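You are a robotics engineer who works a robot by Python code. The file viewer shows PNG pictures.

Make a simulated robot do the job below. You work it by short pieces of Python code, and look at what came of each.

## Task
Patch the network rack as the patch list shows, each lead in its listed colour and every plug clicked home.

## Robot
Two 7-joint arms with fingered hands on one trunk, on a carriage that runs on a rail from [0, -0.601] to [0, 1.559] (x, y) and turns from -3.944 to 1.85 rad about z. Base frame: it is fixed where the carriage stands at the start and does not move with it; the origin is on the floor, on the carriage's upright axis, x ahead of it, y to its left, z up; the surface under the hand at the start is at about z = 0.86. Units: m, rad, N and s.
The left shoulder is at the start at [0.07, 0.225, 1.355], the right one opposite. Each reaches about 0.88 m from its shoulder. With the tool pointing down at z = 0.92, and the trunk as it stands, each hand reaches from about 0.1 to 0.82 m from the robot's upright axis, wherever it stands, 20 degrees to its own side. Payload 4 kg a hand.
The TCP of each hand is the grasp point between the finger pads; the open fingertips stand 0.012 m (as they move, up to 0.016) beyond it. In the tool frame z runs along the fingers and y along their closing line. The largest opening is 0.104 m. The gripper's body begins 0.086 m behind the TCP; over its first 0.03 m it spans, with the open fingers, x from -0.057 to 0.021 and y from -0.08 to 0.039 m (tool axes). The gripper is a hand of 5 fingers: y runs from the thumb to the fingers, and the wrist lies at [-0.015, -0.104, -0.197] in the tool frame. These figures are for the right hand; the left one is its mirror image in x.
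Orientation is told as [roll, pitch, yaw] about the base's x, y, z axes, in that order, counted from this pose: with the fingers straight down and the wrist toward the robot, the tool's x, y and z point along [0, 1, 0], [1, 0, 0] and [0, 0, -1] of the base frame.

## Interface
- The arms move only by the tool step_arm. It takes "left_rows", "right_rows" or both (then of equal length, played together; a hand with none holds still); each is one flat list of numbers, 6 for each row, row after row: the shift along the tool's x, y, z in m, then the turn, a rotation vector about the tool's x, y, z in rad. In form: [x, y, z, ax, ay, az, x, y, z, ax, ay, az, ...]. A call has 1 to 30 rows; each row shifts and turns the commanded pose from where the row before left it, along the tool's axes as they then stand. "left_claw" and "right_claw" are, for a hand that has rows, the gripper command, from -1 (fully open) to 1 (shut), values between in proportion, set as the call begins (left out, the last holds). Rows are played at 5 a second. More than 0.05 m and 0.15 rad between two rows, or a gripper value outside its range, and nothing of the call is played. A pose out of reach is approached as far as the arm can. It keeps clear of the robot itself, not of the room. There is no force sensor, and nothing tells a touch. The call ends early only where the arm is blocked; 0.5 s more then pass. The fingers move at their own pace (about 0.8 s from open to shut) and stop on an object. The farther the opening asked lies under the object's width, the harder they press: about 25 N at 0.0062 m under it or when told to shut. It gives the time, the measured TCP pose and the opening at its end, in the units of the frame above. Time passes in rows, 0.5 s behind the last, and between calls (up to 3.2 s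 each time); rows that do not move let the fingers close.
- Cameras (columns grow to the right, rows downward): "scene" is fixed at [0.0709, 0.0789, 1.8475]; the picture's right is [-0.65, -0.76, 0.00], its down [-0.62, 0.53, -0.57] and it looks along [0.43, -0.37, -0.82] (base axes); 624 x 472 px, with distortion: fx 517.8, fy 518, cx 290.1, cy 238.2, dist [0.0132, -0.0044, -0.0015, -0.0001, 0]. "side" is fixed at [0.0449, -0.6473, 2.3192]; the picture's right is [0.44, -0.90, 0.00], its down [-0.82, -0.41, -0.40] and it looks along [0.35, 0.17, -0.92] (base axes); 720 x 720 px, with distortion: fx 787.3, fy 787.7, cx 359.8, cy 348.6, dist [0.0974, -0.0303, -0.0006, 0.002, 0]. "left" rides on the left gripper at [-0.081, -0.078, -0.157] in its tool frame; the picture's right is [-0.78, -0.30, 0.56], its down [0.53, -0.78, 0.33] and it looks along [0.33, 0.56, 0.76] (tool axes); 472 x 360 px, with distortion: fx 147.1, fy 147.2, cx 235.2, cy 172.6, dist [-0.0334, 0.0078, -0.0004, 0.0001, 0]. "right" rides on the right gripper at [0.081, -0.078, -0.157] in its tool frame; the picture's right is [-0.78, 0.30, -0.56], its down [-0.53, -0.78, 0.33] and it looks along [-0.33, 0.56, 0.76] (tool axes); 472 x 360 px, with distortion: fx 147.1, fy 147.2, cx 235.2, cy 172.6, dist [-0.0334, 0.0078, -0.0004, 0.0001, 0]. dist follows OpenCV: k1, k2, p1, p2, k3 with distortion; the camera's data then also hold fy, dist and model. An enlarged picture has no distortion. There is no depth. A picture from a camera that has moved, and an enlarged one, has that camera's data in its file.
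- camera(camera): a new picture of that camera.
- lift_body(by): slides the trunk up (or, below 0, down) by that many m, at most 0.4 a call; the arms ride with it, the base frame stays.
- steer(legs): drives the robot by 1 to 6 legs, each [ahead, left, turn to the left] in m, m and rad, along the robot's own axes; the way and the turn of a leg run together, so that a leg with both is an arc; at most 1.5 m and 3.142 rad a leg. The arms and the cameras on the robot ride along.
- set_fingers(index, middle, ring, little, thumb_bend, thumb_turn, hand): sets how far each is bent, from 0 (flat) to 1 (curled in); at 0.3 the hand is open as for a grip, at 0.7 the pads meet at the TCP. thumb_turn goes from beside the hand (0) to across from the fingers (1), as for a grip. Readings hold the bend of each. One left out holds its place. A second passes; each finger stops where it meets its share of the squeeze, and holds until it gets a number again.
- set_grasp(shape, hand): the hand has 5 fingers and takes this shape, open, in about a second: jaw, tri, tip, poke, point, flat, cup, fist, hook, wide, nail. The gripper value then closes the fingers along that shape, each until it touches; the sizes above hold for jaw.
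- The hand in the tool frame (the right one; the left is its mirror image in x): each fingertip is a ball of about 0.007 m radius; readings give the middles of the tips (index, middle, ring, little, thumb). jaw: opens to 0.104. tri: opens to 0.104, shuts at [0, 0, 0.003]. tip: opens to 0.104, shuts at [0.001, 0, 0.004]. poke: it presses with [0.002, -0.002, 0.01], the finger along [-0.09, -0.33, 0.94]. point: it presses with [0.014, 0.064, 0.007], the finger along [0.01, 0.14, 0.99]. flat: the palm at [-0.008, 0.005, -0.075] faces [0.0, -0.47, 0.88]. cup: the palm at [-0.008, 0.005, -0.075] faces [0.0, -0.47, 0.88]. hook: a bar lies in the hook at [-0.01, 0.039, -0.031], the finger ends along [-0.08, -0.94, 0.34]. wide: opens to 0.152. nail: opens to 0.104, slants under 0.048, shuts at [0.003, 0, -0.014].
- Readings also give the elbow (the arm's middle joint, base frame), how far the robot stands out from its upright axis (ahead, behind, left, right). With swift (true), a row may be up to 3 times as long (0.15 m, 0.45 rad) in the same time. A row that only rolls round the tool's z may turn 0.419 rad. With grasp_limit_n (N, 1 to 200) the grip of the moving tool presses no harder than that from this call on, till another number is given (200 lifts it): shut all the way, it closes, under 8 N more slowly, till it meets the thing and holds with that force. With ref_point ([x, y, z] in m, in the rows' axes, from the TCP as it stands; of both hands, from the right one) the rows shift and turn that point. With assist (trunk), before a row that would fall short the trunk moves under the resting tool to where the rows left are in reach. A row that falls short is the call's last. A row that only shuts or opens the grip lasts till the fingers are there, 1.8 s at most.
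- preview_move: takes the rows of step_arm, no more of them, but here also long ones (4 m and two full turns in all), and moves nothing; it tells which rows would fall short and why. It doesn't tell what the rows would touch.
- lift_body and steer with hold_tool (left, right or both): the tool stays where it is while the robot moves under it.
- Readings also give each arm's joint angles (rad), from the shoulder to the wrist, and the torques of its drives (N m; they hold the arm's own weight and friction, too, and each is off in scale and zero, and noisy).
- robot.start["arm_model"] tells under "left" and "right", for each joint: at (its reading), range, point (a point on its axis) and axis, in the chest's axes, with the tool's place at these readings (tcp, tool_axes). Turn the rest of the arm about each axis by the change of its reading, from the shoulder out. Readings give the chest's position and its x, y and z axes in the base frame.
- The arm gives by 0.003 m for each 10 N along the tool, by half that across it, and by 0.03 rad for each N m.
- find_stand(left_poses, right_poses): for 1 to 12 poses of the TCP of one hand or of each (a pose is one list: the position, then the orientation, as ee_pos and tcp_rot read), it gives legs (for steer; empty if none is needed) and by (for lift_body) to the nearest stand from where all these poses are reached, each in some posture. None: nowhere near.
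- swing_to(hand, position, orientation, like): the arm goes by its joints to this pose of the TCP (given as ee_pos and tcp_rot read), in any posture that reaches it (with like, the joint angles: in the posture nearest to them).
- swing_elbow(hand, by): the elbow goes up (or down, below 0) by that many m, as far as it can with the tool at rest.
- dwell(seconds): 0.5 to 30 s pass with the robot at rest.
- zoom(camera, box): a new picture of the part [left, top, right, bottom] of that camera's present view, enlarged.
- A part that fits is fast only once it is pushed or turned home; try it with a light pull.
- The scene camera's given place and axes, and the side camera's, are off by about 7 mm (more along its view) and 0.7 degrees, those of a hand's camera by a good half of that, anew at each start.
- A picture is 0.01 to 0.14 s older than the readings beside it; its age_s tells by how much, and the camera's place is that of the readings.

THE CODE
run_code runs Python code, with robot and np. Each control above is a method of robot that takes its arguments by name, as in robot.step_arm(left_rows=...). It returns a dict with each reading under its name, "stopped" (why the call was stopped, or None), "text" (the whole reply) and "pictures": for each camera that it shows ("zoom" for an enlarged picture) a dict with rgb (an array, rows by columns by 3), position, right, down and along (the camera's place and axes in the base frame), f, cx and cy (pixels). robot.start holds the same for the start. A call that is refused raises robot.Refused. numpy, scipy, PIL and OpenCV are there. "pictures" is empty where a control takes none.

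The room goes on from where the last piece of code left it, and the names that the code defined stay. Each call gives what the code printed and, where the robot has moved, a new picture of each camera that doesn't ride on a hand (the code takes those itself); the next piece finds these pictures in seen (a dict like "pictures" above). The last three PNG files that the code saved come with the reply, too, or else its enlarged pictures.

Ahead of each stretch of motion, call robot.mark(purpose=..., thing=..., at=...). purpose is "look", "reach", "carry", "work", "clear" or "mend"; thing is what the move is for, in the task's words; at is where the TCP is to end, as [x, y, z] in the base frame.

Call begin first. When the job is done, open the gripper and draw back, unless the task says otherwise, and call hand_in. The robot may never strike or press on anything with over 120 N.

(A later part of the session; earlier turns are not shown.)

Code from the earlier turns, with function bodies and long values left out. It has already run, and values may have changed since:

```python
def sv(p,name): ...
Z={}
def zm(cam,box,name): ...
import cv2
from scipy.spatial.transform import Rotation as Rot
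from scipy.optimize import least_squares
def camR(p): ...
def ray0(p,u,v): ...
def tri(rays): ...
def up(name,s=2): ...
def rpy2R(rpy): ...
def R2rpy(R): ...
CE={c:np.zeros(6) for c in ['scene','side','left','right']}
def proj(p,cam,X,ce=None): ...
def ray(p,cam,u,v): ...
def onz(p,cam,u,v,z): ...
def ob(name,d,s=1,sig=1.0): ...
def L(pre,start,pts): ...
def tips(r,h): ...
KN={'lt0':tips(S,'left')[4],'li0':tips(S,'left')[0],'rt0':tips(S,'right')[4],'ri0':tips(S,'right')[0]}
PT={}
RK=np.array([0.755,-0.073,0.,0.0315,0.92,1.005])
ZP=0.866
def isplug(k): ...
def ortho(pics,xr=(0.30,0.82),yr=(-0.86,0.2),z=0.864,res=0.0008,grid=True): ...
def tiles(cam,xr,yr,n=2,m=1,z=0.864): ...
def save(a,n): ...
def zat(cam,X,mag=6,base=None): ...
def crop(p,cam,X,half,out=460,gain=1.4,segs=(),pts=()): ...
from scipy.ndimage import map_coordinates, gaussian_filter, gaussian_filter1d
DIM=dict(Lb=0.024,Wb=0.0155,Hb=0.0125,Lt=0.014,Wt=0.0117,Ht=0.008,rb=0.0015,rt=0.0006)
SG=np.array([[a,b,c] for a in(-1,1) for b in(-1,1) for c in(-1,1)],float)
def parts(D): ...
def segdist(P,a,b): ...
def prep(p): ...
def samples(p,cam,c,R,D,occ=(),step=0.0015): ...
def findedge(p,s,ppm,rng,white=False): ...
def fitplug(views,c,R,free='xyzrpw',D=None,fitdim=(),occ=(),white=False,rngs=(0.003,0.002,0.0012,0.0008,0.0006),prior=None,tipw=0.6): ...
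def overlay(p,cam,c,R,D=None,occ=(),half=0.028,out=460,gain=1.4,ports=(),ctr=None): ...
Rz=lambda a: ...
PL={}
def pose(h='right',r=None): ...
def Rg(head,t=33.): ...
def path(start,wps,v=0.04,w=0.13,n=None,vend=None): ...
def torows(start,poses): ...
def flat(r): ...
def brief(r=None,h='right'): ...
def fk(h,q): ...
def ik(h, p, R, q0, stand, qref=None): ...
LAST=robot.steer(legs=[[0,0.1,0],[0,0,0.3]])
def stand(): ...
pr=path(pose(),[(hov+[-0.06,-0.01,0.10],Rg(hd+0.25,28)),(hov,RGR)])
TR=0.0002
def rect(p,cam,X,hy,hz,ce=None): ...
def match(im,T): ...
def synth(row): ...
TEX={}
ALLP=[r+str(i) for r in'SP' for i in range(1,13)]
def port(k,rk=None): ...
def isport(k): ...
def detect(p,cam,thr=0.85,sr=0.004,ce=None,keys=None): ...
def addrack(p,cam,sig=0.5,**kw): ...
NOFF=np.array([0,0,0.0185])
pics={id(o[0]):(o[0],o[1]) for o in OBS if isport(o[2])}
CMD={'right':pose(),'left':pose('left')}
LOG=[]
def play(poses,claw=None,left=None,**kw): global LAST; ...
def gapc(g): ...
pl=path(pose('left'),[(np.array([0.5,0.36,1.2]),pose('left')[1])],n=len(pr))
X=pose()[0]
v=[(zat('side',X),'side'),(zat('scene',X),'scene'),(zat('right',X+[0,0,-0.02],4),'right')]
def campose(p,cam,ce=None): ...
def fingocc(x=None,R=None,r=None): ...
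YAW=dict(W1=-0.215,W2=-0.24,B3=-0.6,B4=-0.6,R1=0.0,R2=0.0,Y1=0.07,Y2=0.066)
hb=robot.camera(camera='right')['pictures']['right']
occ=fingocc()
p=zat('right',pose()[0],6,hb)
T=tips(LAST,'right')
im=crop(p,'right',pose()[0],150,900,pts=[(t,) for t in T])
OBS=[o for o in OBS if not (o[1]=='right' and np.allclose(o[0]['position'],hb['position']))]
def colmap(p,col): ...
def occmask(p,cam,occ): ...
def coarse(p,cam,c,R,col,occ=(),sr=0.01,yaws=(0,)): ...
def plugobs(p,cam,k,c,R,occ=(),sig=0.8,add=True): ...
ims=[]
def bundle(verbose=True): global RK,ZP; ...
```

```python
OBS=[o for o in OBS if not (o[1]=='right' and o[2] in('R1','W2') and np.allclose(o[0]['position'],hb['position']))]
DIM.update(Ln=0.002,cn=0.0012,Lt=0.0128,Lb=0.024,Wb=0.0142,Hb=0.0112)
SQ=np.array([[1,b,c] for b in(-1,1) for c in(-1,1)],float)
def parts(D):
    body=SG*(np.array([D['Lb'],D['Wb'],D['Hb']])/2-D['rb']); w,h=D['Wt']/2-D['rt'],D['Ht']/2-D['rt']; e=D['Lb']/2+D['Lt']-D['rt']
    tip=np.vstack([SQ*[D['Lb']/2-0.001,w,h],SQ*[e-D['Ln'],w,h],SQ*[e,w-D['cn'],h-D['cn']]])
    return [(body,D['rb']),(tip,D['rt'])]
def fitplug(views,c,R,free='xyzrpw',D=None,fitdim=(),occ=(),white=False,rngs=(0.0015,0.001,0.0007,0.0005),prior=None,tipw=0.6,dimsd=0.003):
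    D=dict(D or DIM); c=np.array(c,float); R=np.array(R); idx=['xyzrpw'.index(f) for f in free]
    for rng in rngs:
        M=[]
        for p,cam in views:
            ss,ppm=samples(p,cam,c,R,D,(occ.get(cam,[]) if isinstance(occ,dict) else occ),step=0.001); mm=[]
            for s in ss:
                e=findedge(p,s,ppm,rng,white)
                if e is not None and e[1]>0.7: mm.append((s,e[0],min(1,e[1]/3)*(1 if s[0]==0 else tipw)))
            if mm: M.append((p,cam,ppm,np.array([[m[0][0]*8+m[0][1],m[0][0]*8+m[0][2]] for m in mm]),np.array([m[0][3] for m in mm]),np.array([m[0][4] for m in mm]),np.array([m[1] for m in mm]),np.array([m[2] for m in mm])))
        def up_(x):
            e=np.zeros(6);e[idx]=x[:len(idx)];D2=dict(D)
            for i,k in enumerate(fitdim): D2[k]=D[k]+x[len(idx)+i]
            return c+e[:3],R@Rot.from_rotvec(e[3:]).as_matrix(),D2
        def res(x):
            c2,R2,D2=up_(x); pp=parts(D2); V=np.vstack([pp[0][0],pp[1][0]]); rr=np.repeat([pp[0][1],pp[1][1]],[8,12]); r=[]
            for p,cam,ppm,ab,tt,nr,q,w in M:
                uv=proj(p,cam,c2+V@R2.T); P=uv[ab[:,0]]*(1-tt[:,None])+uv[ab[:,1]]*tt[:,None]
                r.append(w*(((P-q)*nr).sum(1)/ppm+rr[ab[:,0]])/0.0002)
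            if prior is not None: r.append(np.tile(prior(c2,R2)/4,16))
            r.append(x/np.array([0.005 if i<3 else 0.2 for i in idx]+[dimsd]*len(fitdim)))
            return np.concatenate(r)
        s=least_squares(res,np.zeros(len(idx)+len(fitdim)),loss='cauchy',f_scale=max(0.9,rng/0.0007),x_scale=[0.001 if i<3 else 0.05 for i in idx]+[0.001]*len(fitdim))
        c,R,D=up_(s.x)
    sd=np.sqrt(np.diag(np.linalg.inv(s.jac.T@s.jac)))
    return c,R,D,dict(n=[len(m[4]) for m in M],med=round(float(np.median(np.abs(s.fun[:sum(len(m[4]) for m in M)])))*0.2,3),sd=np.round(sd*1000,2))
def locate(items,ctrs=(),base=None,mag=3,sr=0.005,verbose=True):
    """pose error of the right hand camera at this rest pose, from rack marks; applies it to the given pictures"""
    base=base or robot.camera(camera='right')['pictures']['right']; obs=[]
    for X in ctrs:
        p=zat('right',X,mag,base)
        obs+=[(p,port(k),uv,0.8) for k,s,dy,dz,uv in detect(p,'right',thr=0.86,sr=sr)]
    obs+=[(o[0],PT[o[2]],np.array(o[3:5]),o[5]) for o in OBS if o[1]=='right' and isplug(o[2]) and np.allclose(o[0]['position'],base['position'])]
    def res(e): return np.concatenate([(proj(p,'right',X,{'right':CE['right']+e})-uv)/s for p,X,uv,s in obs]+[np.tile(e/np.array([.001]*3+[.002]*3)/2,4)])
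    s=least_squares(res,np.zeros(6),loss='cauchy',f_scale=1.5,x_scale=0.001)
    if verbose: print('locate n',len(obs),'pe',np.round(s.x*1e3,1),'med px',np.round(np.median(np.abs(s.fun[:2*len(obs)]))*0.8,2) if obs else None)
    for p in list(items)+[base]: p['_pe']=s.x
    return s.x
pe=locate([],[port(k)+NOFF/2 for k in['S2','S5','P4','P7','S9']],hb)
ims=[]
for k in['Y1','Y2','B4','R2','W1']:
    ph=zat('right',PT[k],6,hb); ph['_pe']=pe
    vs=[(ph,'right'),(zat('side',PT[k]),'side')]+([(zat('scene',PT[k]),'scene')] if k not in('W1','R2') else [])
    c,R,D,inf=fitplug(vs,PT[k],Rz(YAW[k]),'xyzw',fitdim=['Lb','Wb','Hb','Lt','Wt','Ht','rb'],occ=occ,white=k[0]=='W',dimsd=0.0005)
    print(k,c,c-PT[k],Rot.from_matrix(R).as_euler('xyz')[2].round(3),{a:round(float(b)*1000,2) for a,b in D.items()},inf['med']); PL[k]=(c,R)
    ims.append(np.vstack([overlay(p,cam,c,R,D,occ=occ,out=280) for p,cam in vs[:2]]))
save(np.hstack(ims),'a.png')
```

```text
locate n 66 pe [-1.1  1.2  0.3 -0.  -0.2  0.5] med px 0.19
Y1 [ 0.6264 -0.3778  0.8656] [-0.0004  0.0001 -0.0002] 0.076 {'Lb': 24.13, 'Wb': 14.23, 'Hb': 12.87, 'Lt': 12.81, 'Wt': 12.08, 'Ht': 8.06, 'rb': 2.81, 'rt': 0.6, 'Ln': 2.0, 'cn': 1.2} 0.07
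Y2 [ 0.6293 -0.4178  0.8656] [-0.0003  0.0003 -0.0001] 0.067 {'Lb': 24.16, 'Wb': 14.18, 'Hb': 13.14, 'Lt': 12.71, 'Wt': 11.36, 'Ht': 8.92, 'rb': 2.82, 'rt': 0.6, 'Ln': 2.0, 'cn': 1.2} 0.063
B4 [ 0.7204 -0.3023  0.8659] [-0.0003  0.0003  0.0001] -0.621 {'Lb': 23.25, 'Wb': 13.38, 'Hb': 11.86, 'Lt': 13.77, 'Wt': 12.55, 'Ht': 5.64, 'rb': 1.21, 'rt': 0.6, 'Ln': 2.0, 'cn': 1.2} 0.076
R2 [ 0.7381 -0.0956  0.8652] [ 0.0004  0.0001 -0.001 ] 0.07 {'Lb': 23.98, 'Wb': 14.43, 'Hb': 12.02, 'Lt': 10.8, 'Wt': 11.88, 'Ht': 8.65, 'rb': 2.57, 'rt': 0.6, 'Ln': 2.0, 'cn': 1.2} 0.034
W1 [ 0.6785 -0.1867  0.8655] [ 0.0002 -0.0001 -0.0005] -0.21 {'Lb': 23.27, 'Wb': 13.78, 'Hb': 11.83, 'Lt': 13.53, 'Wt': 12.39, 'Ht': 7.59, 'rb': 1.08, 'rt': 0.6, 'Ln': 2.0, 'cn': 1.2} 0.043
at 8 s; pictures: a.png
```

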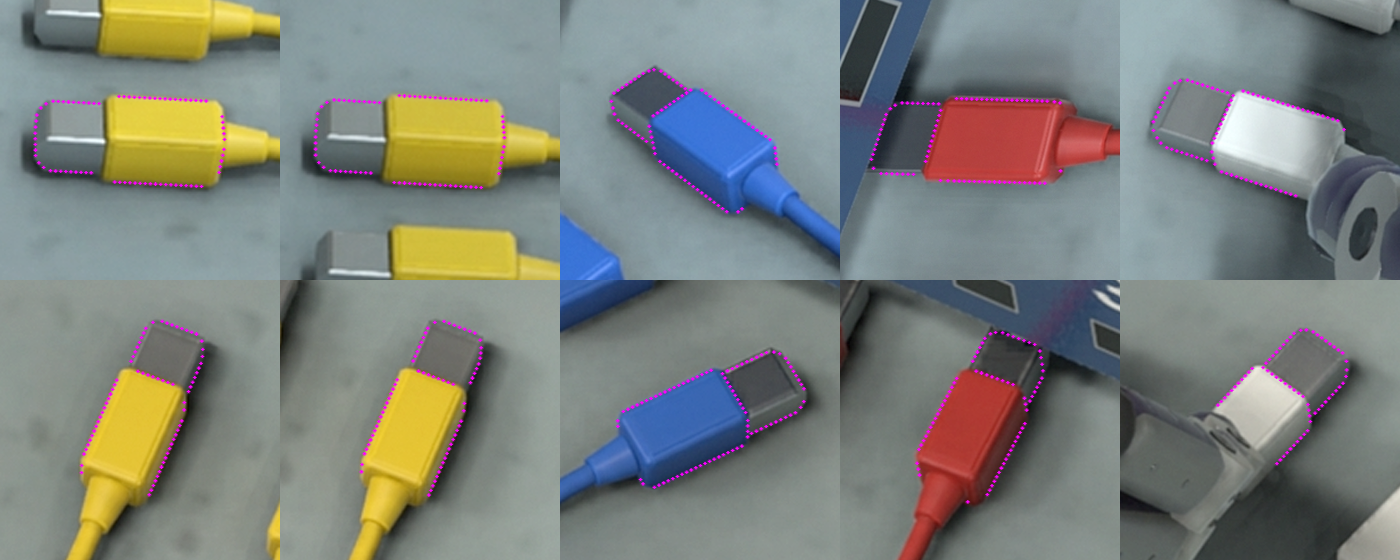

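```python
DIM.update(Lb=0.0238,Wb=0.014,Hb=0.012,rb=0.0018,Lt=0.0134,Wt=0.0118,Ht=0.0082)
PINCH=np.array([0.0005,-0.0005,0.004]); ZC=0.8658
MOUNT=[]
def addmount(base,r=None):
    x,R=pose(r=r); MOUNT.append((R.T@(base['position']-x),R.T@camR(base)))
addmount(robot.start['pictures']['right'],robot.start); addmount(hb)
def mount(): return np.array([0.081,-0.078,-0.157]),Rot.from_matrix([m[1] for m in MOUNT]).mean().as_matrix()
def truetool(base):
    Rc,t=campose(base,'right'); mp,mR=mount(); e=CE['right']
    Rn=Rc@Rot.from_rotvec(e[3:]).as_matrix().T; tn=t-Rn@e[:3]; R=Rn@mR.T
    return tn-R@mp,R
OFF=[np.zeros(3),np.eye(3)]
def setoff(x,R):
    OFF[0]=x-CMD['right'][0]; OFF[1]=R@CMD['right'][1].T
    print('true-cmd mm',np.round(OFF[0]*1e3,1),'mrad',np.round(Rot.from_matrix(OFF[1]).as_rotvec()*1e3,1))
def tocmd(x,R,*a): return (np.array(x,float)-OFF[0],OFF[1].T@R)+a
def go(wps,claw=None,n=None,vend=None,**kw):
    ps=path(CMD['right'],[tocmd(*w) for w in wps],n=n,vend=vend)
    if len(ps)<=30:
        pv=robot.preview_move(right_rows=flat(torows(CMD['right'],ps)))['text']
        if not pv.startswith('every row'): raise RuntimeError(pv)
    return play(ps,claw,**kw)
def graspof(c,Rp,t=33,back=0.002,dz=0.0019,hd=None):
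    if hd is None: hd=np.arctan2(Rp[1,0],Rp[0,0])
    R=Rg(hd,t); g=c-back*Rp[:,0]; g[2]=ZC+dz
    return g-R@PINCH,R
def look(half=0.035,ctr=None,out=460,cams=('right','side'),name='a.png'):
    X=pose()[0] if ctr is None else ctr; ims=[]
    for cam in cams:
        p=zat(cam,X,6 if cam!='right' or half<0.04 else 6*0.038/half); Rc,t=campose(p,cam); ims.append(crop(p,cam,X,half*p['f']/((X-t)@Rc[:,2]),out))
    save(np.hstack(ims),name)
setoff(*truetool(hb))
G,RGR=graspof(*PL['W1'])
robot.mark(purpose='reach',thing='white lead, first plug',at=G.tolist())
go([(G+[0,0,0.012]-RGR[:,2]*0.003,RGR,0.02),(G,RGR,0.008)])
hb=robot.camera(camera='right')['pictures']['right']; addmount(hb)
locate([],[port(k)+NOFF/2 for k in['S2','S5','P4','P7','S9']],hb); x,R=truetool(hb); print('true-target',(x-G)*1e3); setoff(x,R)
look(out=640)
```

```text
true-cmd mm [ 1.3  2.5 -0.4] mrad [2.  0.6 5.9]
t 9.3 n 5 pos [ 0.6738 -0.1851  0.8724] err mm/mrad [ 1.2  3.6  1.2 -1.2 -4.9  6.3] gap 0.0263 tips [-0.0007, 0.0188, 0.0045] [0.001, -0.0198, 0.0033] elb [0.293, -0.2003, 1.0747]
locate n 13 pe [-1.8  1.1  0.2  0.   0.3 -0.3] med px 0.21
true-target [0.6034 0.5477 0.8263]
true-cmd mm [1.9 3.  0.4] mrad [-1.1 -4.6  6. ]
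at 9 s; pictures: scene, side, a.png
```

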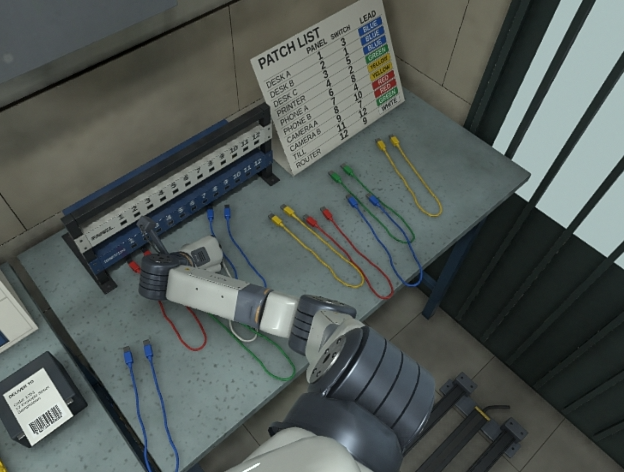

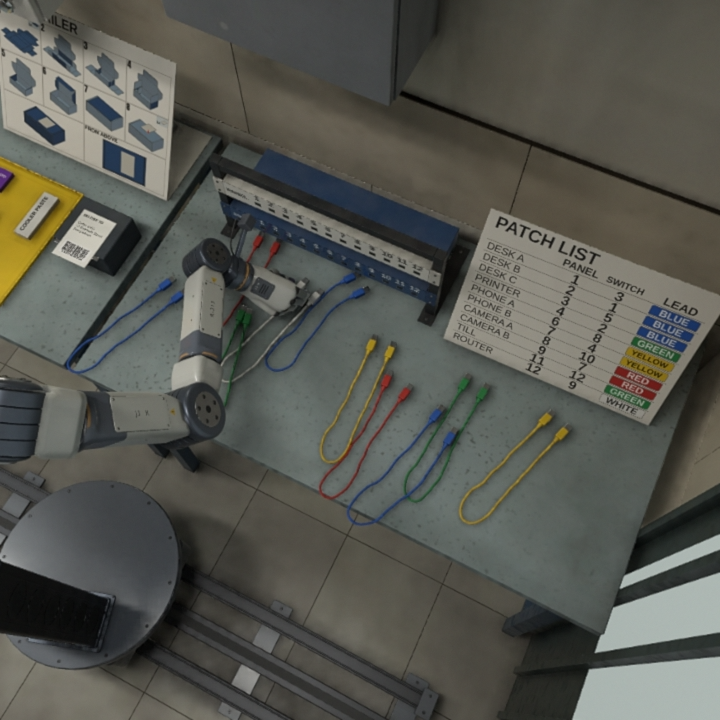

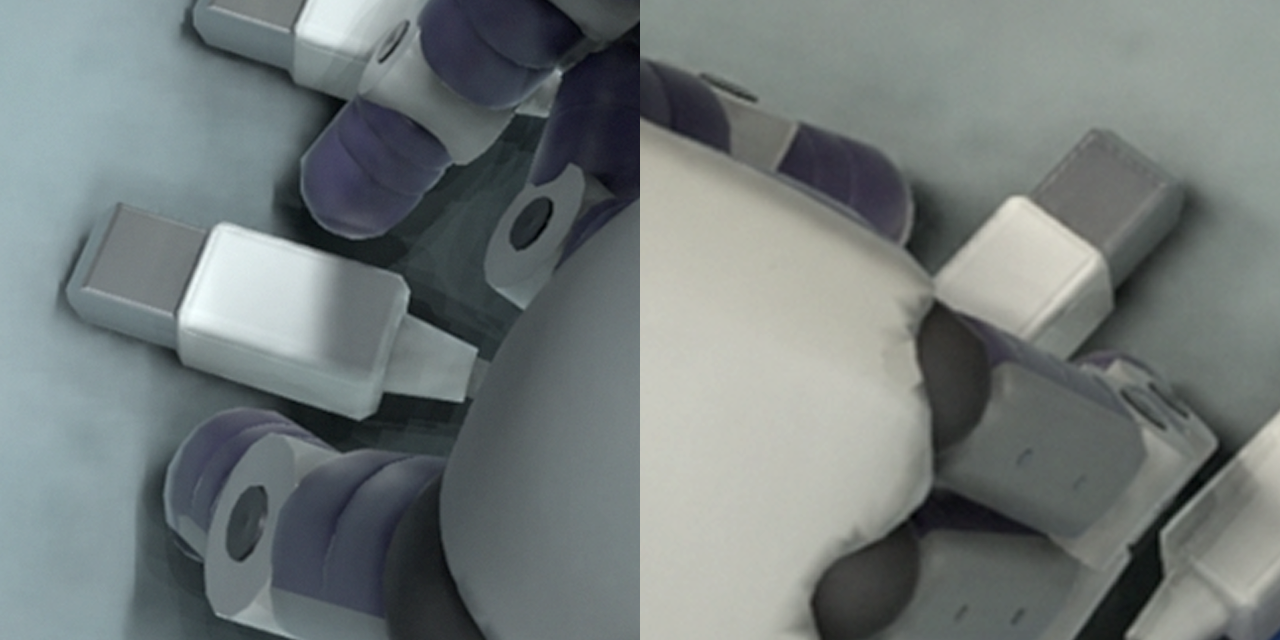

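```python
play([CMD['right']],claw=1.0); print(LAST['right_fingertips'],LAST['right_bend'])
hb=robot.camera(camera='right')['pictures']['right']; addmount(hb)
ph=zat('right',PL['W1'][0],6,hb); ps=zat('side',PL['W1'][0])
locate([ph],[port(k)+NOFF/2 for k in['S2','S5','P4','P7','S9']],hb); x,R=truetool(hb); setoff(x,R)
def occs(x,R):
    o=fingocc(x,R); W=lambda q:x+R@np.array(q)
    return {'right':o,'side':o+[(W([0.002,0.026,-0.075]),W([0.002,-0.06,-0.12]),0.0135),(W([0.002,0.036,-0.028]),W([0.004,0.028,-0.072]),0.012)]}
oc=occs(x,R)
c,Rp,_,inf=fitplug([(ph,'right'),(ps,'side')],*PL['W1'],occ=oc,white=True)
print(c,np.degrees(Rot.from_matrix(Rp).as_euler('xyz')),inf,'in tool',R.T@(c-x))
save(np.hstack([overlay(ph,'right',c,Rp,occ=oc['right'],out=640),overlay(ps,'side',c,Rp,occ=oc['side'],out=640)]),'a.png')
```

```text
t 10.1 n 1 pos [ 0.6734 -0.1848  0.8725] err mm/mrad [ 0.8  3.9  1.3 -1.2 -4.9  4.3] gap 0.0104 tips [0.0014, 0.0133, 0.0056] [0.0002, -0.0132, 0.0026] elb [0.2954, -0.2014, 1.0739]
[[0.0014, 0.0133, 0.0056], [-0.0083, -0.0044, -0.0473], [-0.025, -0.0069, -0.0554], [-0.0373, -0.0081, -0.0624], [0.0002, -0.0132, 0.0026]] [0.63, 0.93, 0.95, 0.96, 0.66, 1.0]
locate n 18 pe [-1.6  1.1  0.2 -0.   0.5 -0.3] med px 0.25
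true-cmd mm [1.1 3.3 0.6] mrad [-1.  -3.8  5.2]
[ 0.6786 -0.1864  0.8655] [ -1.229    0.1636 -11.671 ] {'n': [47, 49], 'med': 0.089, 'sd': array([ 0.09,  0.15,  0.25, 39.39, 16.72,  9.98])} in tool [ 0.0006 -0.0001  0.008 ]
at 10 s; pictures: scene, side, a.png
```

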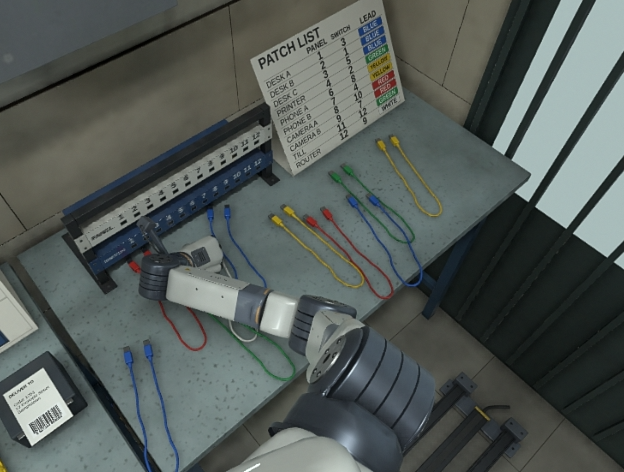

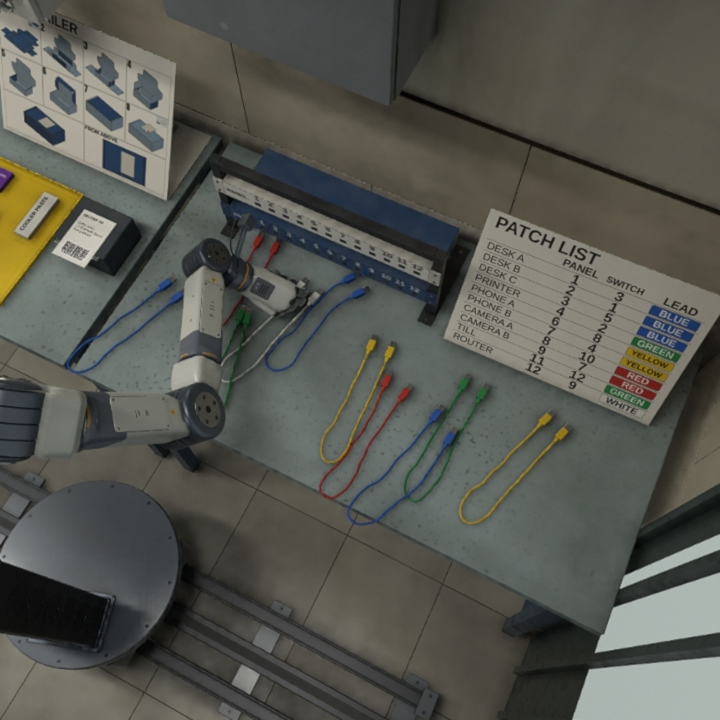

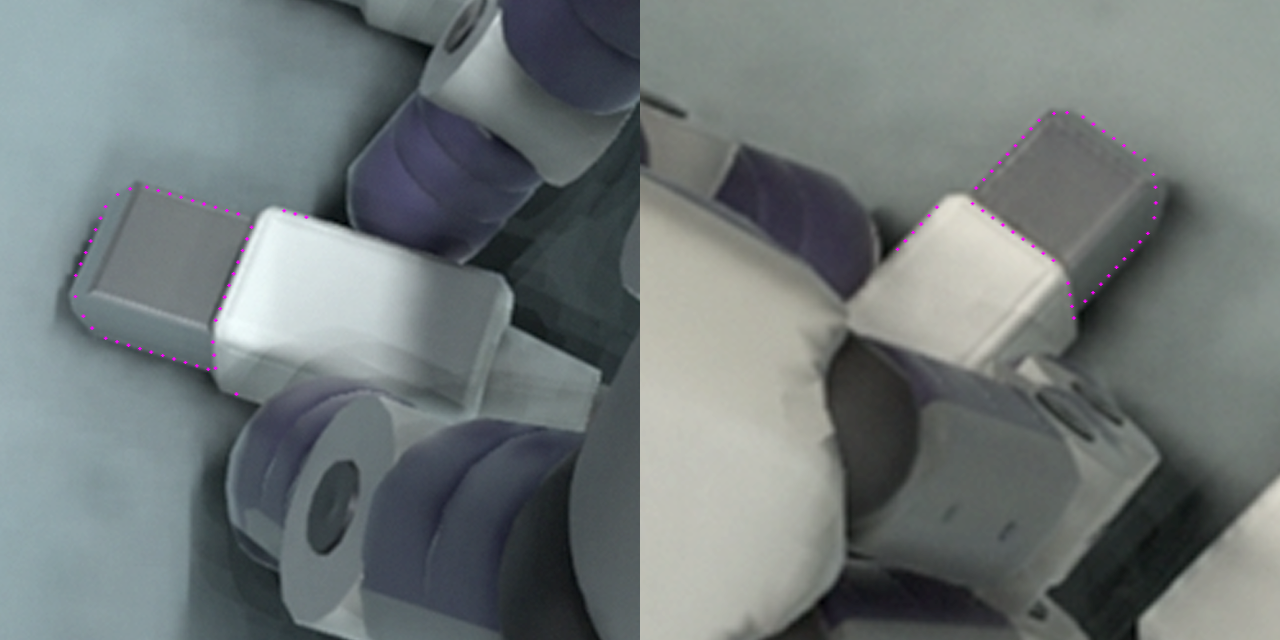

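```python
NOSE=DIM['Lb']/2+DIM['Lt']
def sethold(c,Rp,x,R):
    global HOLD; HOLD=(R.T@(c-x),R.T@Rp)
def toolfor(c,Rp): R=Rp@HOLD[1].T; return c-R@HOLD[0],R
def atport(k,gap,dy=0,dz=0):
    Rp=Rz(RK[2]); return toolfor(port(k)+Rp@[-NOSE-gap,dy,dz],Rp)
c=np.r_[c[:2],ZC]; Rp=Rz(np.arctan2(Rp[1,0],Rp[0,0])); sethold(c,Rp,x,R); HOLD0=HOLD
def measure(k,col,show=True,extra=(),name='a.png',cams=('right','side'),quiet=False,free='xyzrpw',psd=(0.0015,0.1)):
    """pose of the held plug against port k"""
    global hb,MP
    hb=robot.camera(camera='right')['pictures']['right']; addmount(hb); n=int(k[1:])
    ctrs=[port(r+str(i))+NOFF/2 for r,i in[('P',max(1,n-3)),('P',max(1,n-1)),('S',max(1,n-3)),('S',n),('S',min(12,n+3))]]
    pe=locate([],ctrs,hb,sr=0.004,verbose=not quiet); x,R=truetool(hb); setoff(x,R)
    c0,R0_=x+R@HOLD[0],R@HOLD[1]; oc=occs(x,R); vs=[]
    for cam in cams:
        p=zat(cam,c0+R0_[:,0]*0.012,6,hb if cam=='right' else None)
        if cam=='right': p['_pe']=pe
        vs.append((p,cam)); oc[cam]=oc.get(cam,oc['side'])+list(extra)
    pri=lambda a,B: np.r_[(a-c0)/psd[0],Rot.from_matrix(R0_.T@B).as_rotvec()/psd[1]]
    c,Rp,_,inf=fitplug(vs,c0,R0_,free,occ=oc,white=col=='W',prior=pri)
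    Rr=Rz(RK[2]); e=Rr.T@(c+Rp[:,0]*NOSE-port(k))
    print('nose-port mm',np.round(e*1e3,2),'rpy deg',np.round(np.degrees(Rot.from_matrix(Rr.T@Rp).as_euler('xyz')),1),'slip mm',np.round((c-c0)*1e3,1),inf)
    MP=dict(c=c,Rp=Rp,x=x,R=R,vs=vs,oc=oc,e=e,c0=c0,R0=R0_)
    if show: save(np.hstack([overlay(p,cam,c,Rp,occ=oc[cam],out=620,ports=[k],ctr=c+Rp[:,0]*0.012) for p,cam in vs]),name)
    return e
tg=atport('P12',0.008)
robot.mark(purpose='carry',thing='white lead to panel port 12',at=tg[0].tolist())
go([(x+[-0.004,0,0.03],R,0.02),(np.array([0.655,-0.28,0.99]),Rg(-0.1)),(atport('P12',0.03)[0]+[0,0.012,0],tg[1],0.03),tg+(0.012,)])
measure('P12','W')
```

```text
t 13.3 n 13 pos [ 0.7018 -0.4186  1.0187] err mm/mrad [ 1.3  0.8 -0.2  0.  -3.9 -1.2] gap 0.0095 tips [0.0015, 0.0108, 0.0034] [0.0023, -0.0116, 0.0032] elb [0.2645, -0.3489, 1.1711]
locate n 0 pe [0. 0. 0. 0. 0. 0.] med px None
true-cmd mm [ 1.6 -0.9  0.9] mrad [-2.  -4.5 -1.5]
nose-port mm [-7.06 -5.2   1.82] rpy deg [ 2.8 -7.9 -0.8] slip mm [ 0.8 -0.6 -2. ] {'n': [46, 22], 'med': 0.067, 'sd': array([ 0.18,  0.29,  0.43, 58.02, 27.5 , 15.68])}
at 13 s; pictures: scene, side, a.png
```

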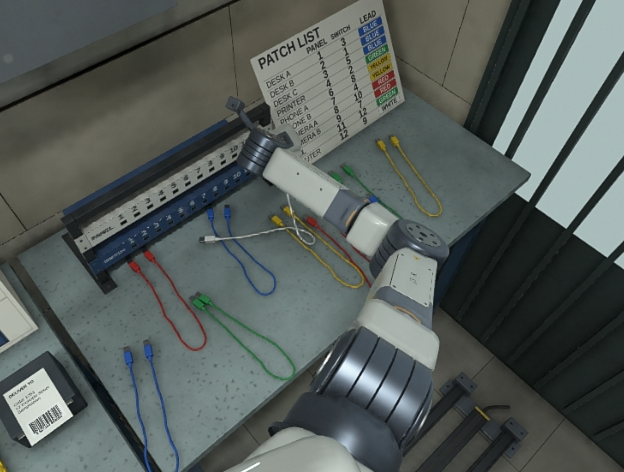

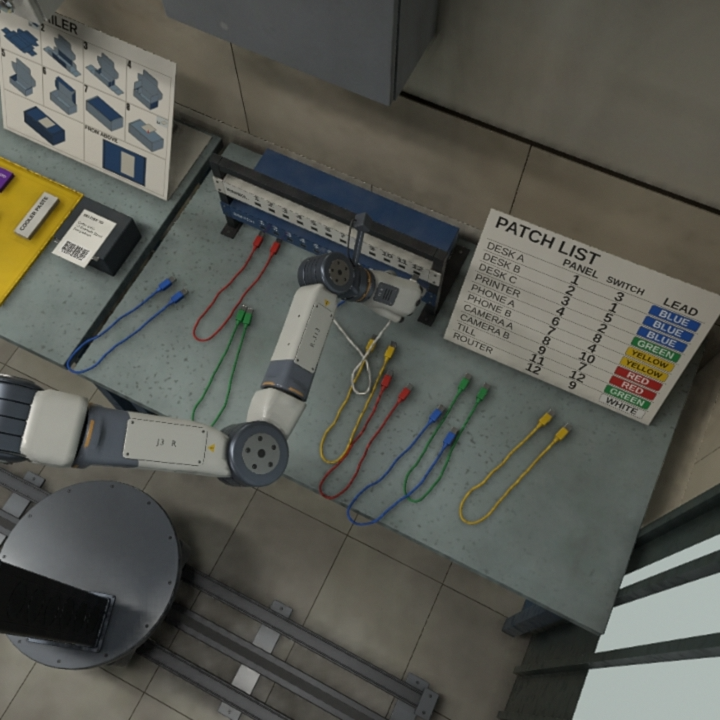

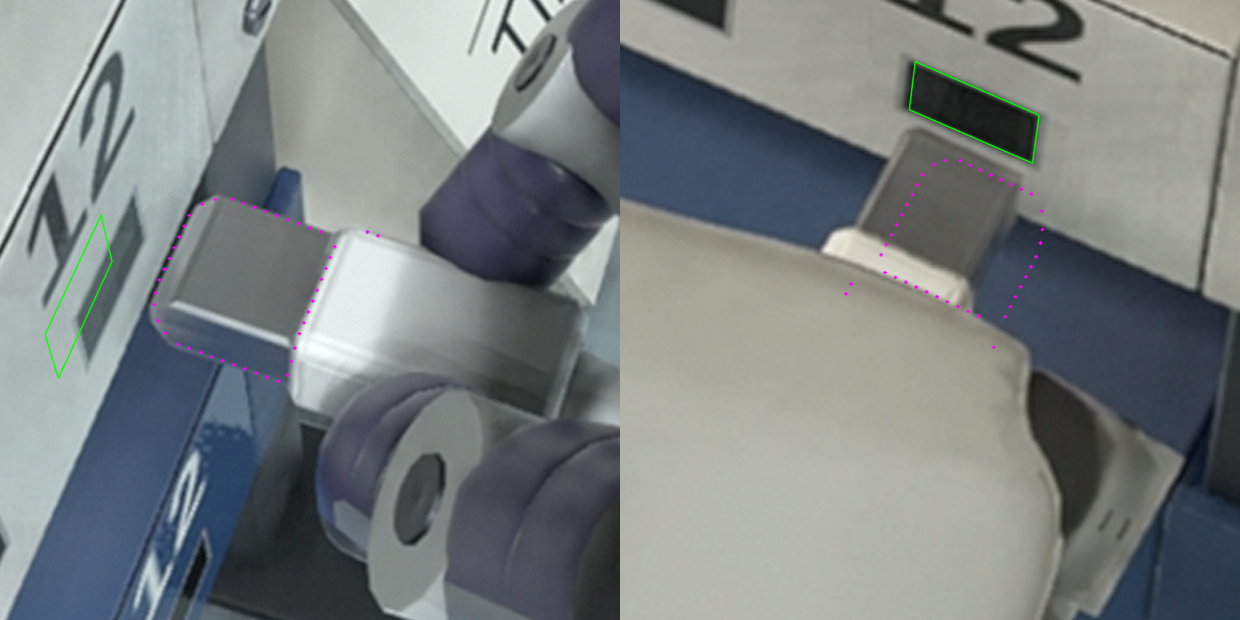

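```python
def gray(p):
    if '_g' not in p: p['_g']=cv2.cvtColor(np.asarray(p['rgb']).astype(np.uint8),cv2.COLOR_RGB2GRAY).astype(np.float32)
    return p['_g']
def detect(p,cam,thr=0.8,sr=0.004,ce=None,keys=None):
    out=[]; Rc,t=campose(p,cam,ce); g=gray(p); H,W=g.shape; ey=np.array([np.sin(RK[2]),-np.cos(RK[2]),0]); ez=np.array([0,0,-1.])
    for k in keys or TEX:
        T=TEX[k]; X=port(k); th,tw=T.shape; hy=(tw-1)/2*TR;hz=(th-1)/2*TR; dep=(X-t)@Rc[:,2]
        if dep<0.04 or (X-t)[0]/np.linalg.norm(X-t)<0.07: continue
        q=proj(p,cam,np.array([X+a*hy*ey+b*hz*ez for a,b in[(-1,-1),(1,-1),(1,1),(-1,1)]]),ce); u0=proj(p,cam,X,ce)
        n=int(sr*p['f']/dep)+2; lo=np.floor(q.min(0)).astype(int); hi=np.ceil(q.max(0)).astype(int)+1
        if (lo<2).any() or hi[0]>W-2 or hi[1]>H-2 or cv2.contourArea(q.astype(np.float32))<120: continue
        ss=4; Hm=cv2.getPerspectiveTransform(np.float32([[0,0],[tw-1,0],[tw-1,th-1],[0,th-1]]),np.float32((q-lo+0.5)*ss-0.5)); sz=tuple(int(x) for x in hi-lo)
        Tw=cv2.resize(cv2.warpPerspective(T,Hm,(sz[0]*ss,sz[1]*ss),borderMode=cv2.BORDER_REPLICATE),sz,interpolation=cv2.INTER_AREA)
        Mw=cv2.resize(cv2.warpPerspective(np.ones_like(T),Hm,(sz[0]*ss,sz[1]*ss)),sz,interpolation=cv2.INTER_AREA)
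        Tw=gaussian_filter(Tw,0.6); a=np.maximum(lo-n,0); b=np.minimum(hi+n,[W,H])
        r=np.nan_to_num(cv2.matchTemplate(g[a[1]:b[1],a[0]:b[0]],Tw,cv2.TM_CCOEFF_NORMED,mask=(Mw>0.5).astype(np.float32)),posinf=0,neginf=0)
        _,s,_,(i,j)=cv2.minMaxLoc(r)
        if s<thr or s>1.001 or i in(0,r.shape[1]-1) or j in(0,r.shape[0]-1): continue
        Zq=r[j-1:j+2,i-1:i+2]; gx=np.array([Zq[1,2]-Zq[1,0],Zq[2,1]-Zq[0,1]])/2
        Hs=np.array([[Zq[1,2]+Zq[1,0]-2*Zq[1,1],(Zq[2,2]+Zq[0,0]-Zq[0,2]-Zq[2,0])/4],[0,Zq[2,1]+Zq[0,1]-2*Zq[1,1]]]);Hs[1,0]=Hs[0,1]
        d=np.clip(-np.linalg.lstsq(Hs,gx,rcond=None)[0],-1,1)+[i,j]+a-lo
        out.append((k,s,d[0]*dep/p['f'],d[1]*dep/p['f'],u0+d))
    return out
RACKOBS=[]
def locate(items,ctrs=(),base=None,mag=3.5,sr=0.006,verbose=True):
    global RACKOBS
    base=base or robot.camera(camera='right')['pictures']['right']; ps=[zat('right',X,mag,base) for X in ctrs]; e=np.zeros(6)
    for srr in(sr,0.0015):
        obs=[]
        for p in ps: obs+=[(p,k,uv,0.8) for k,s,dy,dz,uv in detect(p,'right',thr=0.8,sr=srr,ce={'right':CE['right']+e})]
        G_=[(p,np.array([port(o[1]) for o in obs if o[0] is p]),np.array([o[2] for o in obs if o[0] is p])) for p in ps if any(o[0] is p for o in obs)]
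        def res(e): return np.concatenate([((proj(p,'right',X,{'right':CE['right']+e})-uv)/0.8).ravel() for p,X,uv in G_]+[np.tile(e/np.array([.0015]*3+[.002]*3)/2,4)])
        s=least_squares(res,e,loss='soft_l1',f_scale=1.5,x_scale=0.001); s=least_squares(res,s.x,loss='cauchy',f_scale=1.5,x_scale=0.001); e=s.x
    r=np.abs(s.fun[:2*len(obs)]).reshape(-1,2).max(1)*0.8 if obs else np.zeros(0)
    RACKOBS=[o for o,x in zip(obs,r) if x<2.5]
    if verbose or len(RACKOBS)<5: print('locate n',len(RACKOBS),'/',len(obs),'pe',np.round(e*1e3,1),'med px',np.round(np.median(r),2) if obs else None)
    for p in list(items)+[base]: p['_pe']=e
    return e
def keeprack():
    for p,k,uv,s in RACKOBS: OBS.append([p,'right',k,uv[0],uv[1],1.0])
locate([],[port(k)+NOFF/2 for k in['P9','P11','S9','S12','P6','S6']],hb); print([o[1] for o in RACKOBS]); keeprack()
bundle()
def measure(k,col,show=True,extra=(),name='a.png',cams=('right','side'),quiet=False,free='xyzrpw',psd=(0.0015,0.1),rngs=(0.002,0.0015,0.001,0.0007,0.0005)):
    """pose of the held plug against port k"""
    global hb,MP
    hb=robot.camera(camera='right')['pictures']['right']; addmount(hb); n=int(k[1:])
    ctrs=[port(r+str(i))+NOFF/2 for r,i in[('P',max(1,n-3)),('P',max(1,n-1)),('S',max(1,n-3)),('S',n),('S',min(12,n+3)),('P',min(12,n+2))]]
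    pe=locate([],ctrs,hb,verbose=not quiet); x,R=truetool(hb); setoff(x,R)
    c0,R0_=x+R@HOLD[0],R@HOLD[1]; oc=occs(x,R); vs=[]
    for cam in cams:
        p=zat(cam,c0+R0_[:,0]*0.012,6,hb if cam=='right' else None)
        if cam=='right': p['_pe']=pe
        vs.append((p,cam)); oc[cam]=oc.get(cam,oc['side'])+list(extra)
    pri=lambda a,B: np.r_[(a-c0)/psd[0],Rot.from_matrix(R0_.T@B).as_rotvec()/psd[1]]
    c,Rp,_,inf=fitplug(vs,c0,R0_,free,occ=oc,white=col=='W',prior=pri,rngs=rngs)
    Rr=Rz(RK[2]); e=Rr.T@(c+Rp[:,0]*NOSE-port(k))
    print('nose-port mm',np.round(e*1e3,2),'rpy deg',np.round(np.degrees(Rot.from_matrix(Rr.T@Rp).as_euler('xyz')),1),'slip mm',np.round((c-c0)*1e3,1),inf)
    MP=dict(c=c,Rp=Rp,x=x,R=R,vs=vs,oc=oc,e=e,c0=c0,R0=R0_)
    if show: save(np.hstack([overlay(p,cam,c,Rp,occ=oc[cam],out=620,ports=[k],ctr=c+Rp[:,0]*0.012) for p,cam in vs]),name)
    return e
measure('P12','W'); sv(hb,'b.png')
```

```text
locate n 53 / 53 pe [-2.4  1.4 -0.7 -2.  -0.7 -0.9] med px 0.49
['S8', 'S8n', 'S9', 'S9n', 'S10', 'S10n', 'S11', 'P9', 'P9n', 'P10', 'P10n', 'S10', 'S10n', 'S11', 'S11n', 'S12n', 'P10', 'P10n', 'P11', 'P11n', 'P12', 'P12n', 'S8', 'S8n', 'S9', 'S9n', 'S10', 'S10n', 'S11', 'P9', 'P9n', 'P10', 'P10n', 'S10', 'S10n', 'S11', 'S11n', 'S12n', 'P10', 'P10n', 'P11', 'P11n', 'P12', 'P12n', 'S7', 'S7n', 'S8', 'S8n', 'S9', 'S9n', 'P8', 'P8n', 'P9']
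cost 78.80557253205788 1032
RK [0.73834, -0.07493, 0.00201, 0.03106, 0.92855, 1.01372] ZP 0.865997544705782 sd [0.001  0.0008 0.0019 0.0001 0.0016 0.0015 0.0017]
scene [ 0.0083 -0.0052 -0.0114 -0.0137  0.0088  0.0013]
side [-0.0002 -0.0039  0.0043  0.0024 -0.0044 -0.0039]
left [-0.0006 -0.0039 -0.0022  0.0023  0.0057 -0.0005]
right [-0.0009  0.0032  0.0003 -0.0018  0.007  -0.0008]
left [-0.5 -0.1  0.2 -0.   0.1 -0.3]
right [ 1.  -0.6 -0.3 -0.1  0.   0.4]
right [ 0.4 -0.4 -0.2  0.1  1.  -0.9]
left [ 0.5 -0.3 -0.3  0.3  0.6  0.2]
right [-0.4  0.5  0.8  0.9  0.2  1. ]
right [-1.2  0.8 -0.2 -1.1 -0.4 -0.6]
side 3 rms 4.09 {'lt0': [3.4, -7.1], 'li0': [-6.0, 1.0]}
scene 3 rms 2.67 {'lt0': [-0.8, -6.1]}
scene 4 rms 1.33 {'B3': [0.5, 2.6]}
scene 4 rms 2.84 {'rt0': [-6.9, -3.6]}
right 2 rms 4.57 {'rt0': [2.0, -8.9]}
locate n 62 / 62 pe [-1.3  0.8 -0.  -1.4 -0.3 -0.8] med px 0.48
true-cmd mm [2.4 0.4 0.4] mrad [-0.7 -4.1 -0.8]
nose-port mm [-5.54 -1.27  3.61] rpy deg [ 9.7 -6.4  1. ] slip mm [0.6 0.6 1.2] {'n': [48, 41], 'med': 0.06, 'sd': array([ 0.12,  0.24,  0.3 , 26.62, 16.14, 13.71])}
at 13 s; pictures: a.png, b.png
```

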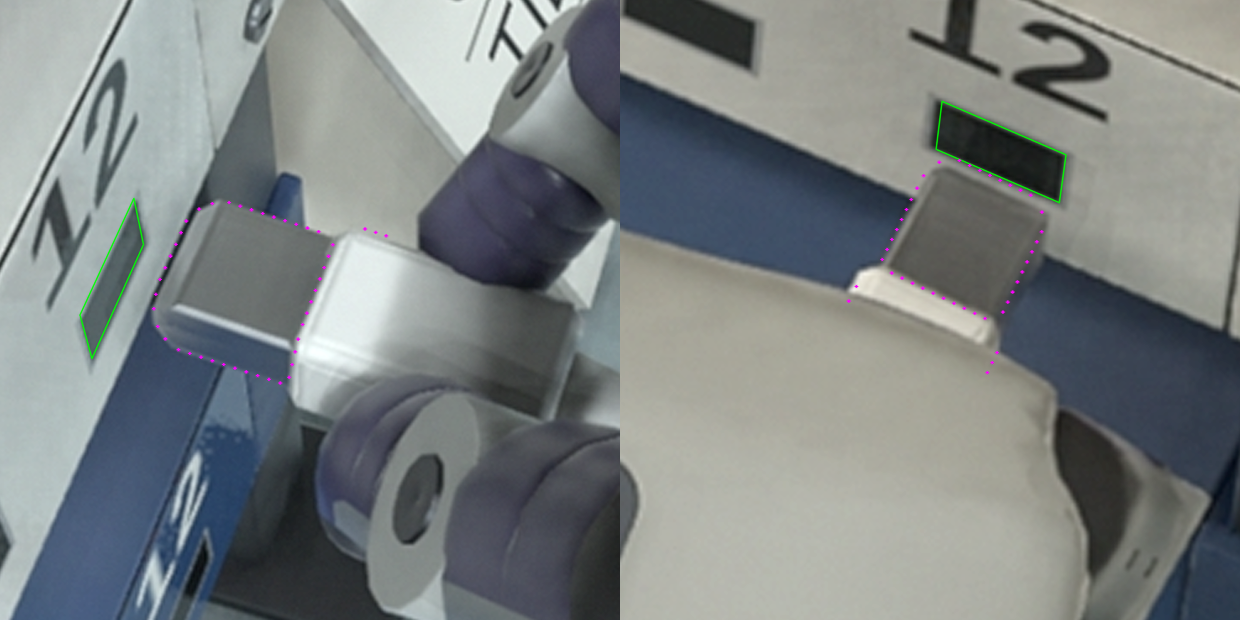

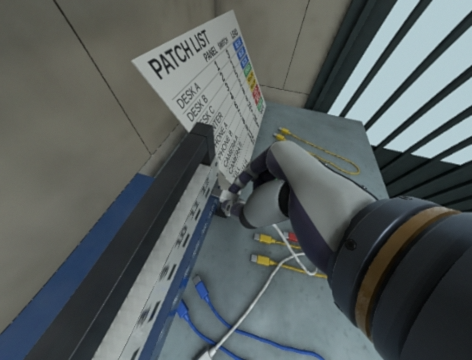

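```python
def wire(c,Rp,col=(255,0,255)):
    sg=[]; D=DIM
    for x0,x1,w,h in[(-D['Lb']/2,D['Lb']/2,D['Wb']/2-0.0005,D['Hb']/2-0.0005),(D['Lb']/2,D['Lb']/2+D['Lt']-D['Ln'],D['Wt']/2-0.0002,D['Ht']/2-0.0002)]:
        for z in(h,-h):
            q=[c+Rp@v for v in[[x0,-w,z],[x1,-w,z],[x1,w,z],[x0,w,z]]]
            sg+=[(q[i],q[(i+1)%4],col) for i in(range(4) if z>0 else[2])]
    return sg
def rawcrop(p,u,v,half,out=680,gain=1.4):
    s=out/(2*half); M=np.array([[s,0,-s*(u-half)],[0,s,-s*(v-half)]])
    return (255*np.clip(cv2.warpAffine(np.asarray(p['rgb']).astype(np.uint8),M,(out,out),flags=cv2.INTER_CUBIC)/255*gain,0,1)**0.85).astype(np.uint8)
p2=MP['vs'][0][0]
uv=proj(p2,'right',MP['c']+MP['Rp'][:,0]*0.004)
a=rawcrop(ph,uv[0]-p2['cx']+ph['cx'],uv[1]-p2['cy']+ph['cy'],120); b=rawcrop(p2,*uv,120)
save(np.hstack([a,b]),'a.png')
X=MP['c']+MP['Rp'][:,0]*0.004
save(np.hstack([crop(p2,'right',X,120,680,segs=wire(MP['c'],MP['Rp'])),crop(MP['vs'][1][0],'side',X,75,680,segs=wire(MP['c'],MP['Rp']))]),'b.png')
save(np.hstack([crop(zat('scene',X),'scene',X,150,600),crop(zat('left',X),'left',X,100,600)]),'c.png')
```

```text
at 13 s; pictures: a.png, b.png, c.png
```

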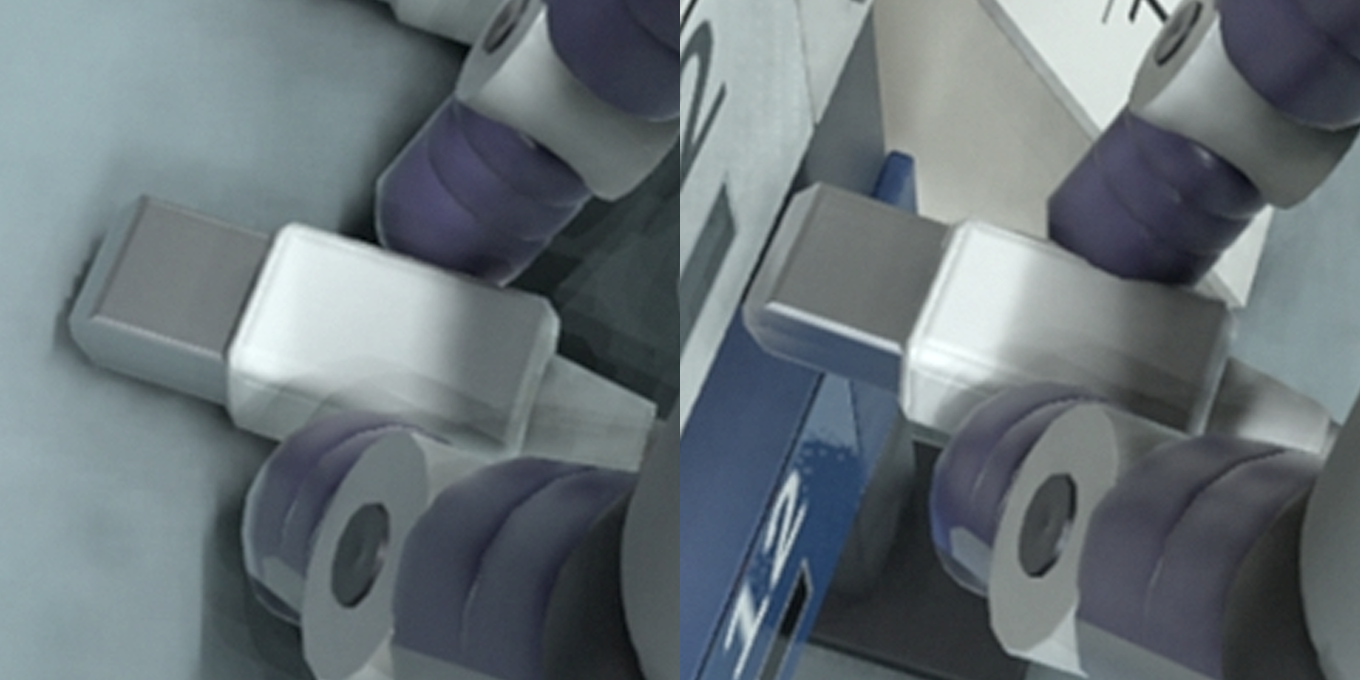

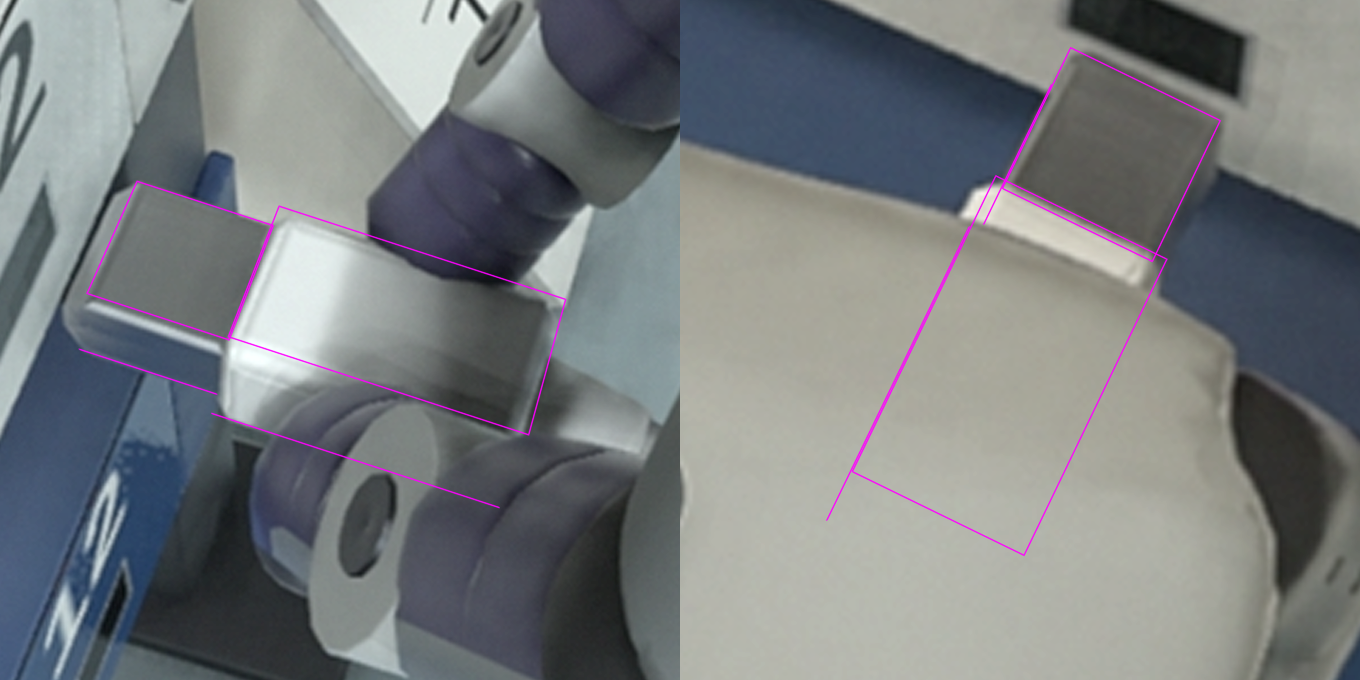

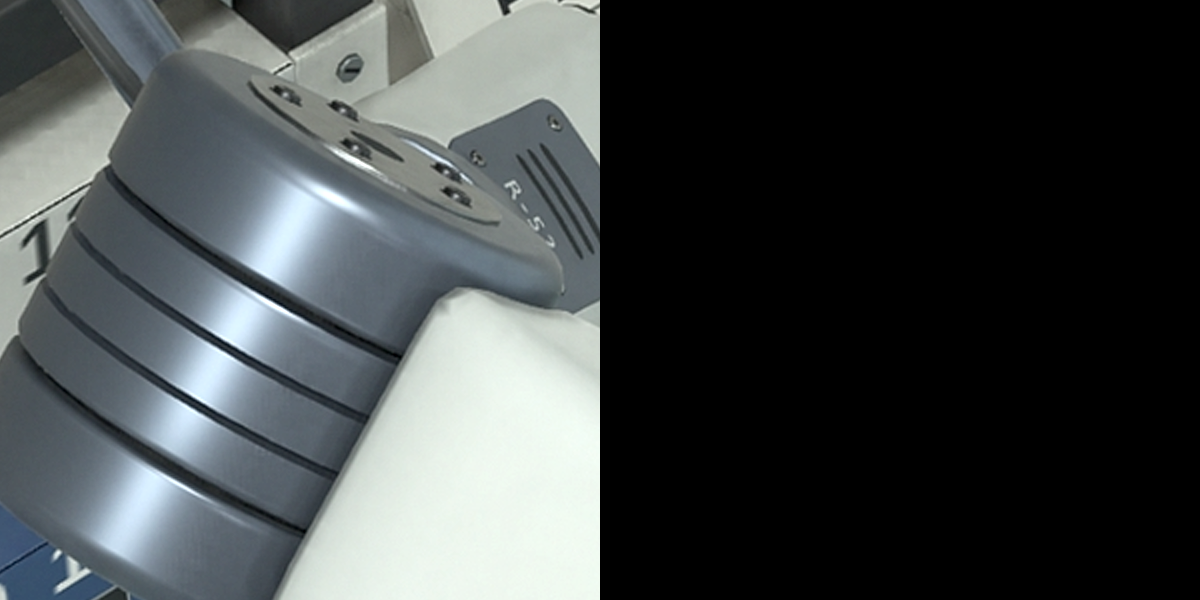

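```python
def refit(col,psd=(0.0008,0.03,0.06,0.03),k='P12',start=None,rngs=(0.001,0.0007,0.0005,0.0005),show=True,tipw=1.0):
    c0,R0_=MP['c0'],MP['R0']; vs=MP['vs']
    pri=lambda a,B: np.r_[(a-c0)/psd[0],Rot.from_matrix(R0_.T@B).as_rotvec()/np.array(psd[1:])]*1.5
    c,Rp,_,inf=fitplug(vs,*(start or (c0,R0_)),occ=MP['oc'],white=col=='W',prior=pri,rngs=rngs,tipw=tipw)
    Rr=Rz(RK[2]); e=Rr.T@(c+Rp[:,0]*NOSE-port(k))
    print('nose-port mm',np.round(e*1e3,2),'rpy deg',np.round(np.degrees(Rot.from_matrix(Rr.T@Rp).as_euler('xyz')),1),'slip mm',np.round((c-c0)*1e3,1),inf)
    MP.update(c=c,Rp=Rp,e=e)
    if show:
        X=c+Rp[:,0]*0.012; ims=[]
        for p,cam in vs:
            Rc,t=campose(p,cam); ims.append(crop(p,cam,X,0.02*p['f']/((X-t)@Rc[:,2]),640,segs=wire(c,Rp)))
        save(np.hstack(ims),'b.png')
        save(np.hstack([overlay(p,cam,c,Rp,occ=MP['oc'][cam],out=640,half=0.02,ports=[k],ctr=X) for p,cam in vs]),'a.png')
print('predicted',(MP['c0']+MP['R0'][:,0]*NOSE-port('P12'))*1e3)
refit('W',show=False)
refit('W',start=(MP['c0']+[0.0008,0,0.001],MP['R0']@Rot.from_rotvec([0,-0.05,0]).as_matrix()))
print(detect(MP['vs'][1][0],'side'))
```

```text
predicted [-5.9872 -2.4135 -0.3848]
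nose-port mm [-5.62 -1.99  2.33] rpy deg [ 1.1 -4.  -1.1] slip mm [0.4 0.8 0.9] {'n': [47, 41], 'med': 0.165, 'sd': array([ 0.13,  0.22,  0.37, 16.42, 20.58, 11.79])}
nose-port mm [-5.18 -1.92  2.47] rpy deg [ 0.7 -5.2 -0.4] slip mm [0.9 0.5 0.6] {'n': [47, 40], 'med': 0.087, 'sd': array([ 0.09,  0.19,  0.26, 15.68, 15.32, 10.16])}
[('P9', 0.9875469207763672, np.float64(-0.00024136202624381779), np.float64(-9.627981854123198e-05), array([108.5874, 189.4684])), ('P9n', 0.9882456660270691, np.float64(8.502749052522716e-05), np.float64(-2.9522072898026418e-05), array([110.3316, 159.65  ])), ('P10', 0.9895573854446411, np.float64(-0.00022182069603529246), np.float64(-8.087329891361713e-05), array([197.1872, 227.5547])), ('P10n', 0.9853249192237854, np.float64(7.430573426428319e-05), np.float64(-3.787424762387175e-05), array([199.8605, 197.9862])), ('P11', 0.9869204163551331, np.float64(-0.0002486046075357995), np.float64(-9.984665091422387e-05), array([286.301, 265.816])), ('P11n', 0.9736492037773132, np.float64(7.031362899735319e-05), np.float64(-4.1570529693283833e-05), array([290.0872, 236.627 ])), ('P12', 0.9853479266166687, np.float64(-0.0002700795171491933), np.float64(-0.00010417430334355093), array([376.0998, 304.4108])), ('P12n', 0.9740181565284729, np.float64(4.286243798463678e-05), np.float64(-4.5186849173314894e-05), array([380.9222, 275.5609]))]
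at 13 s; pictures: b.png, a.png
```

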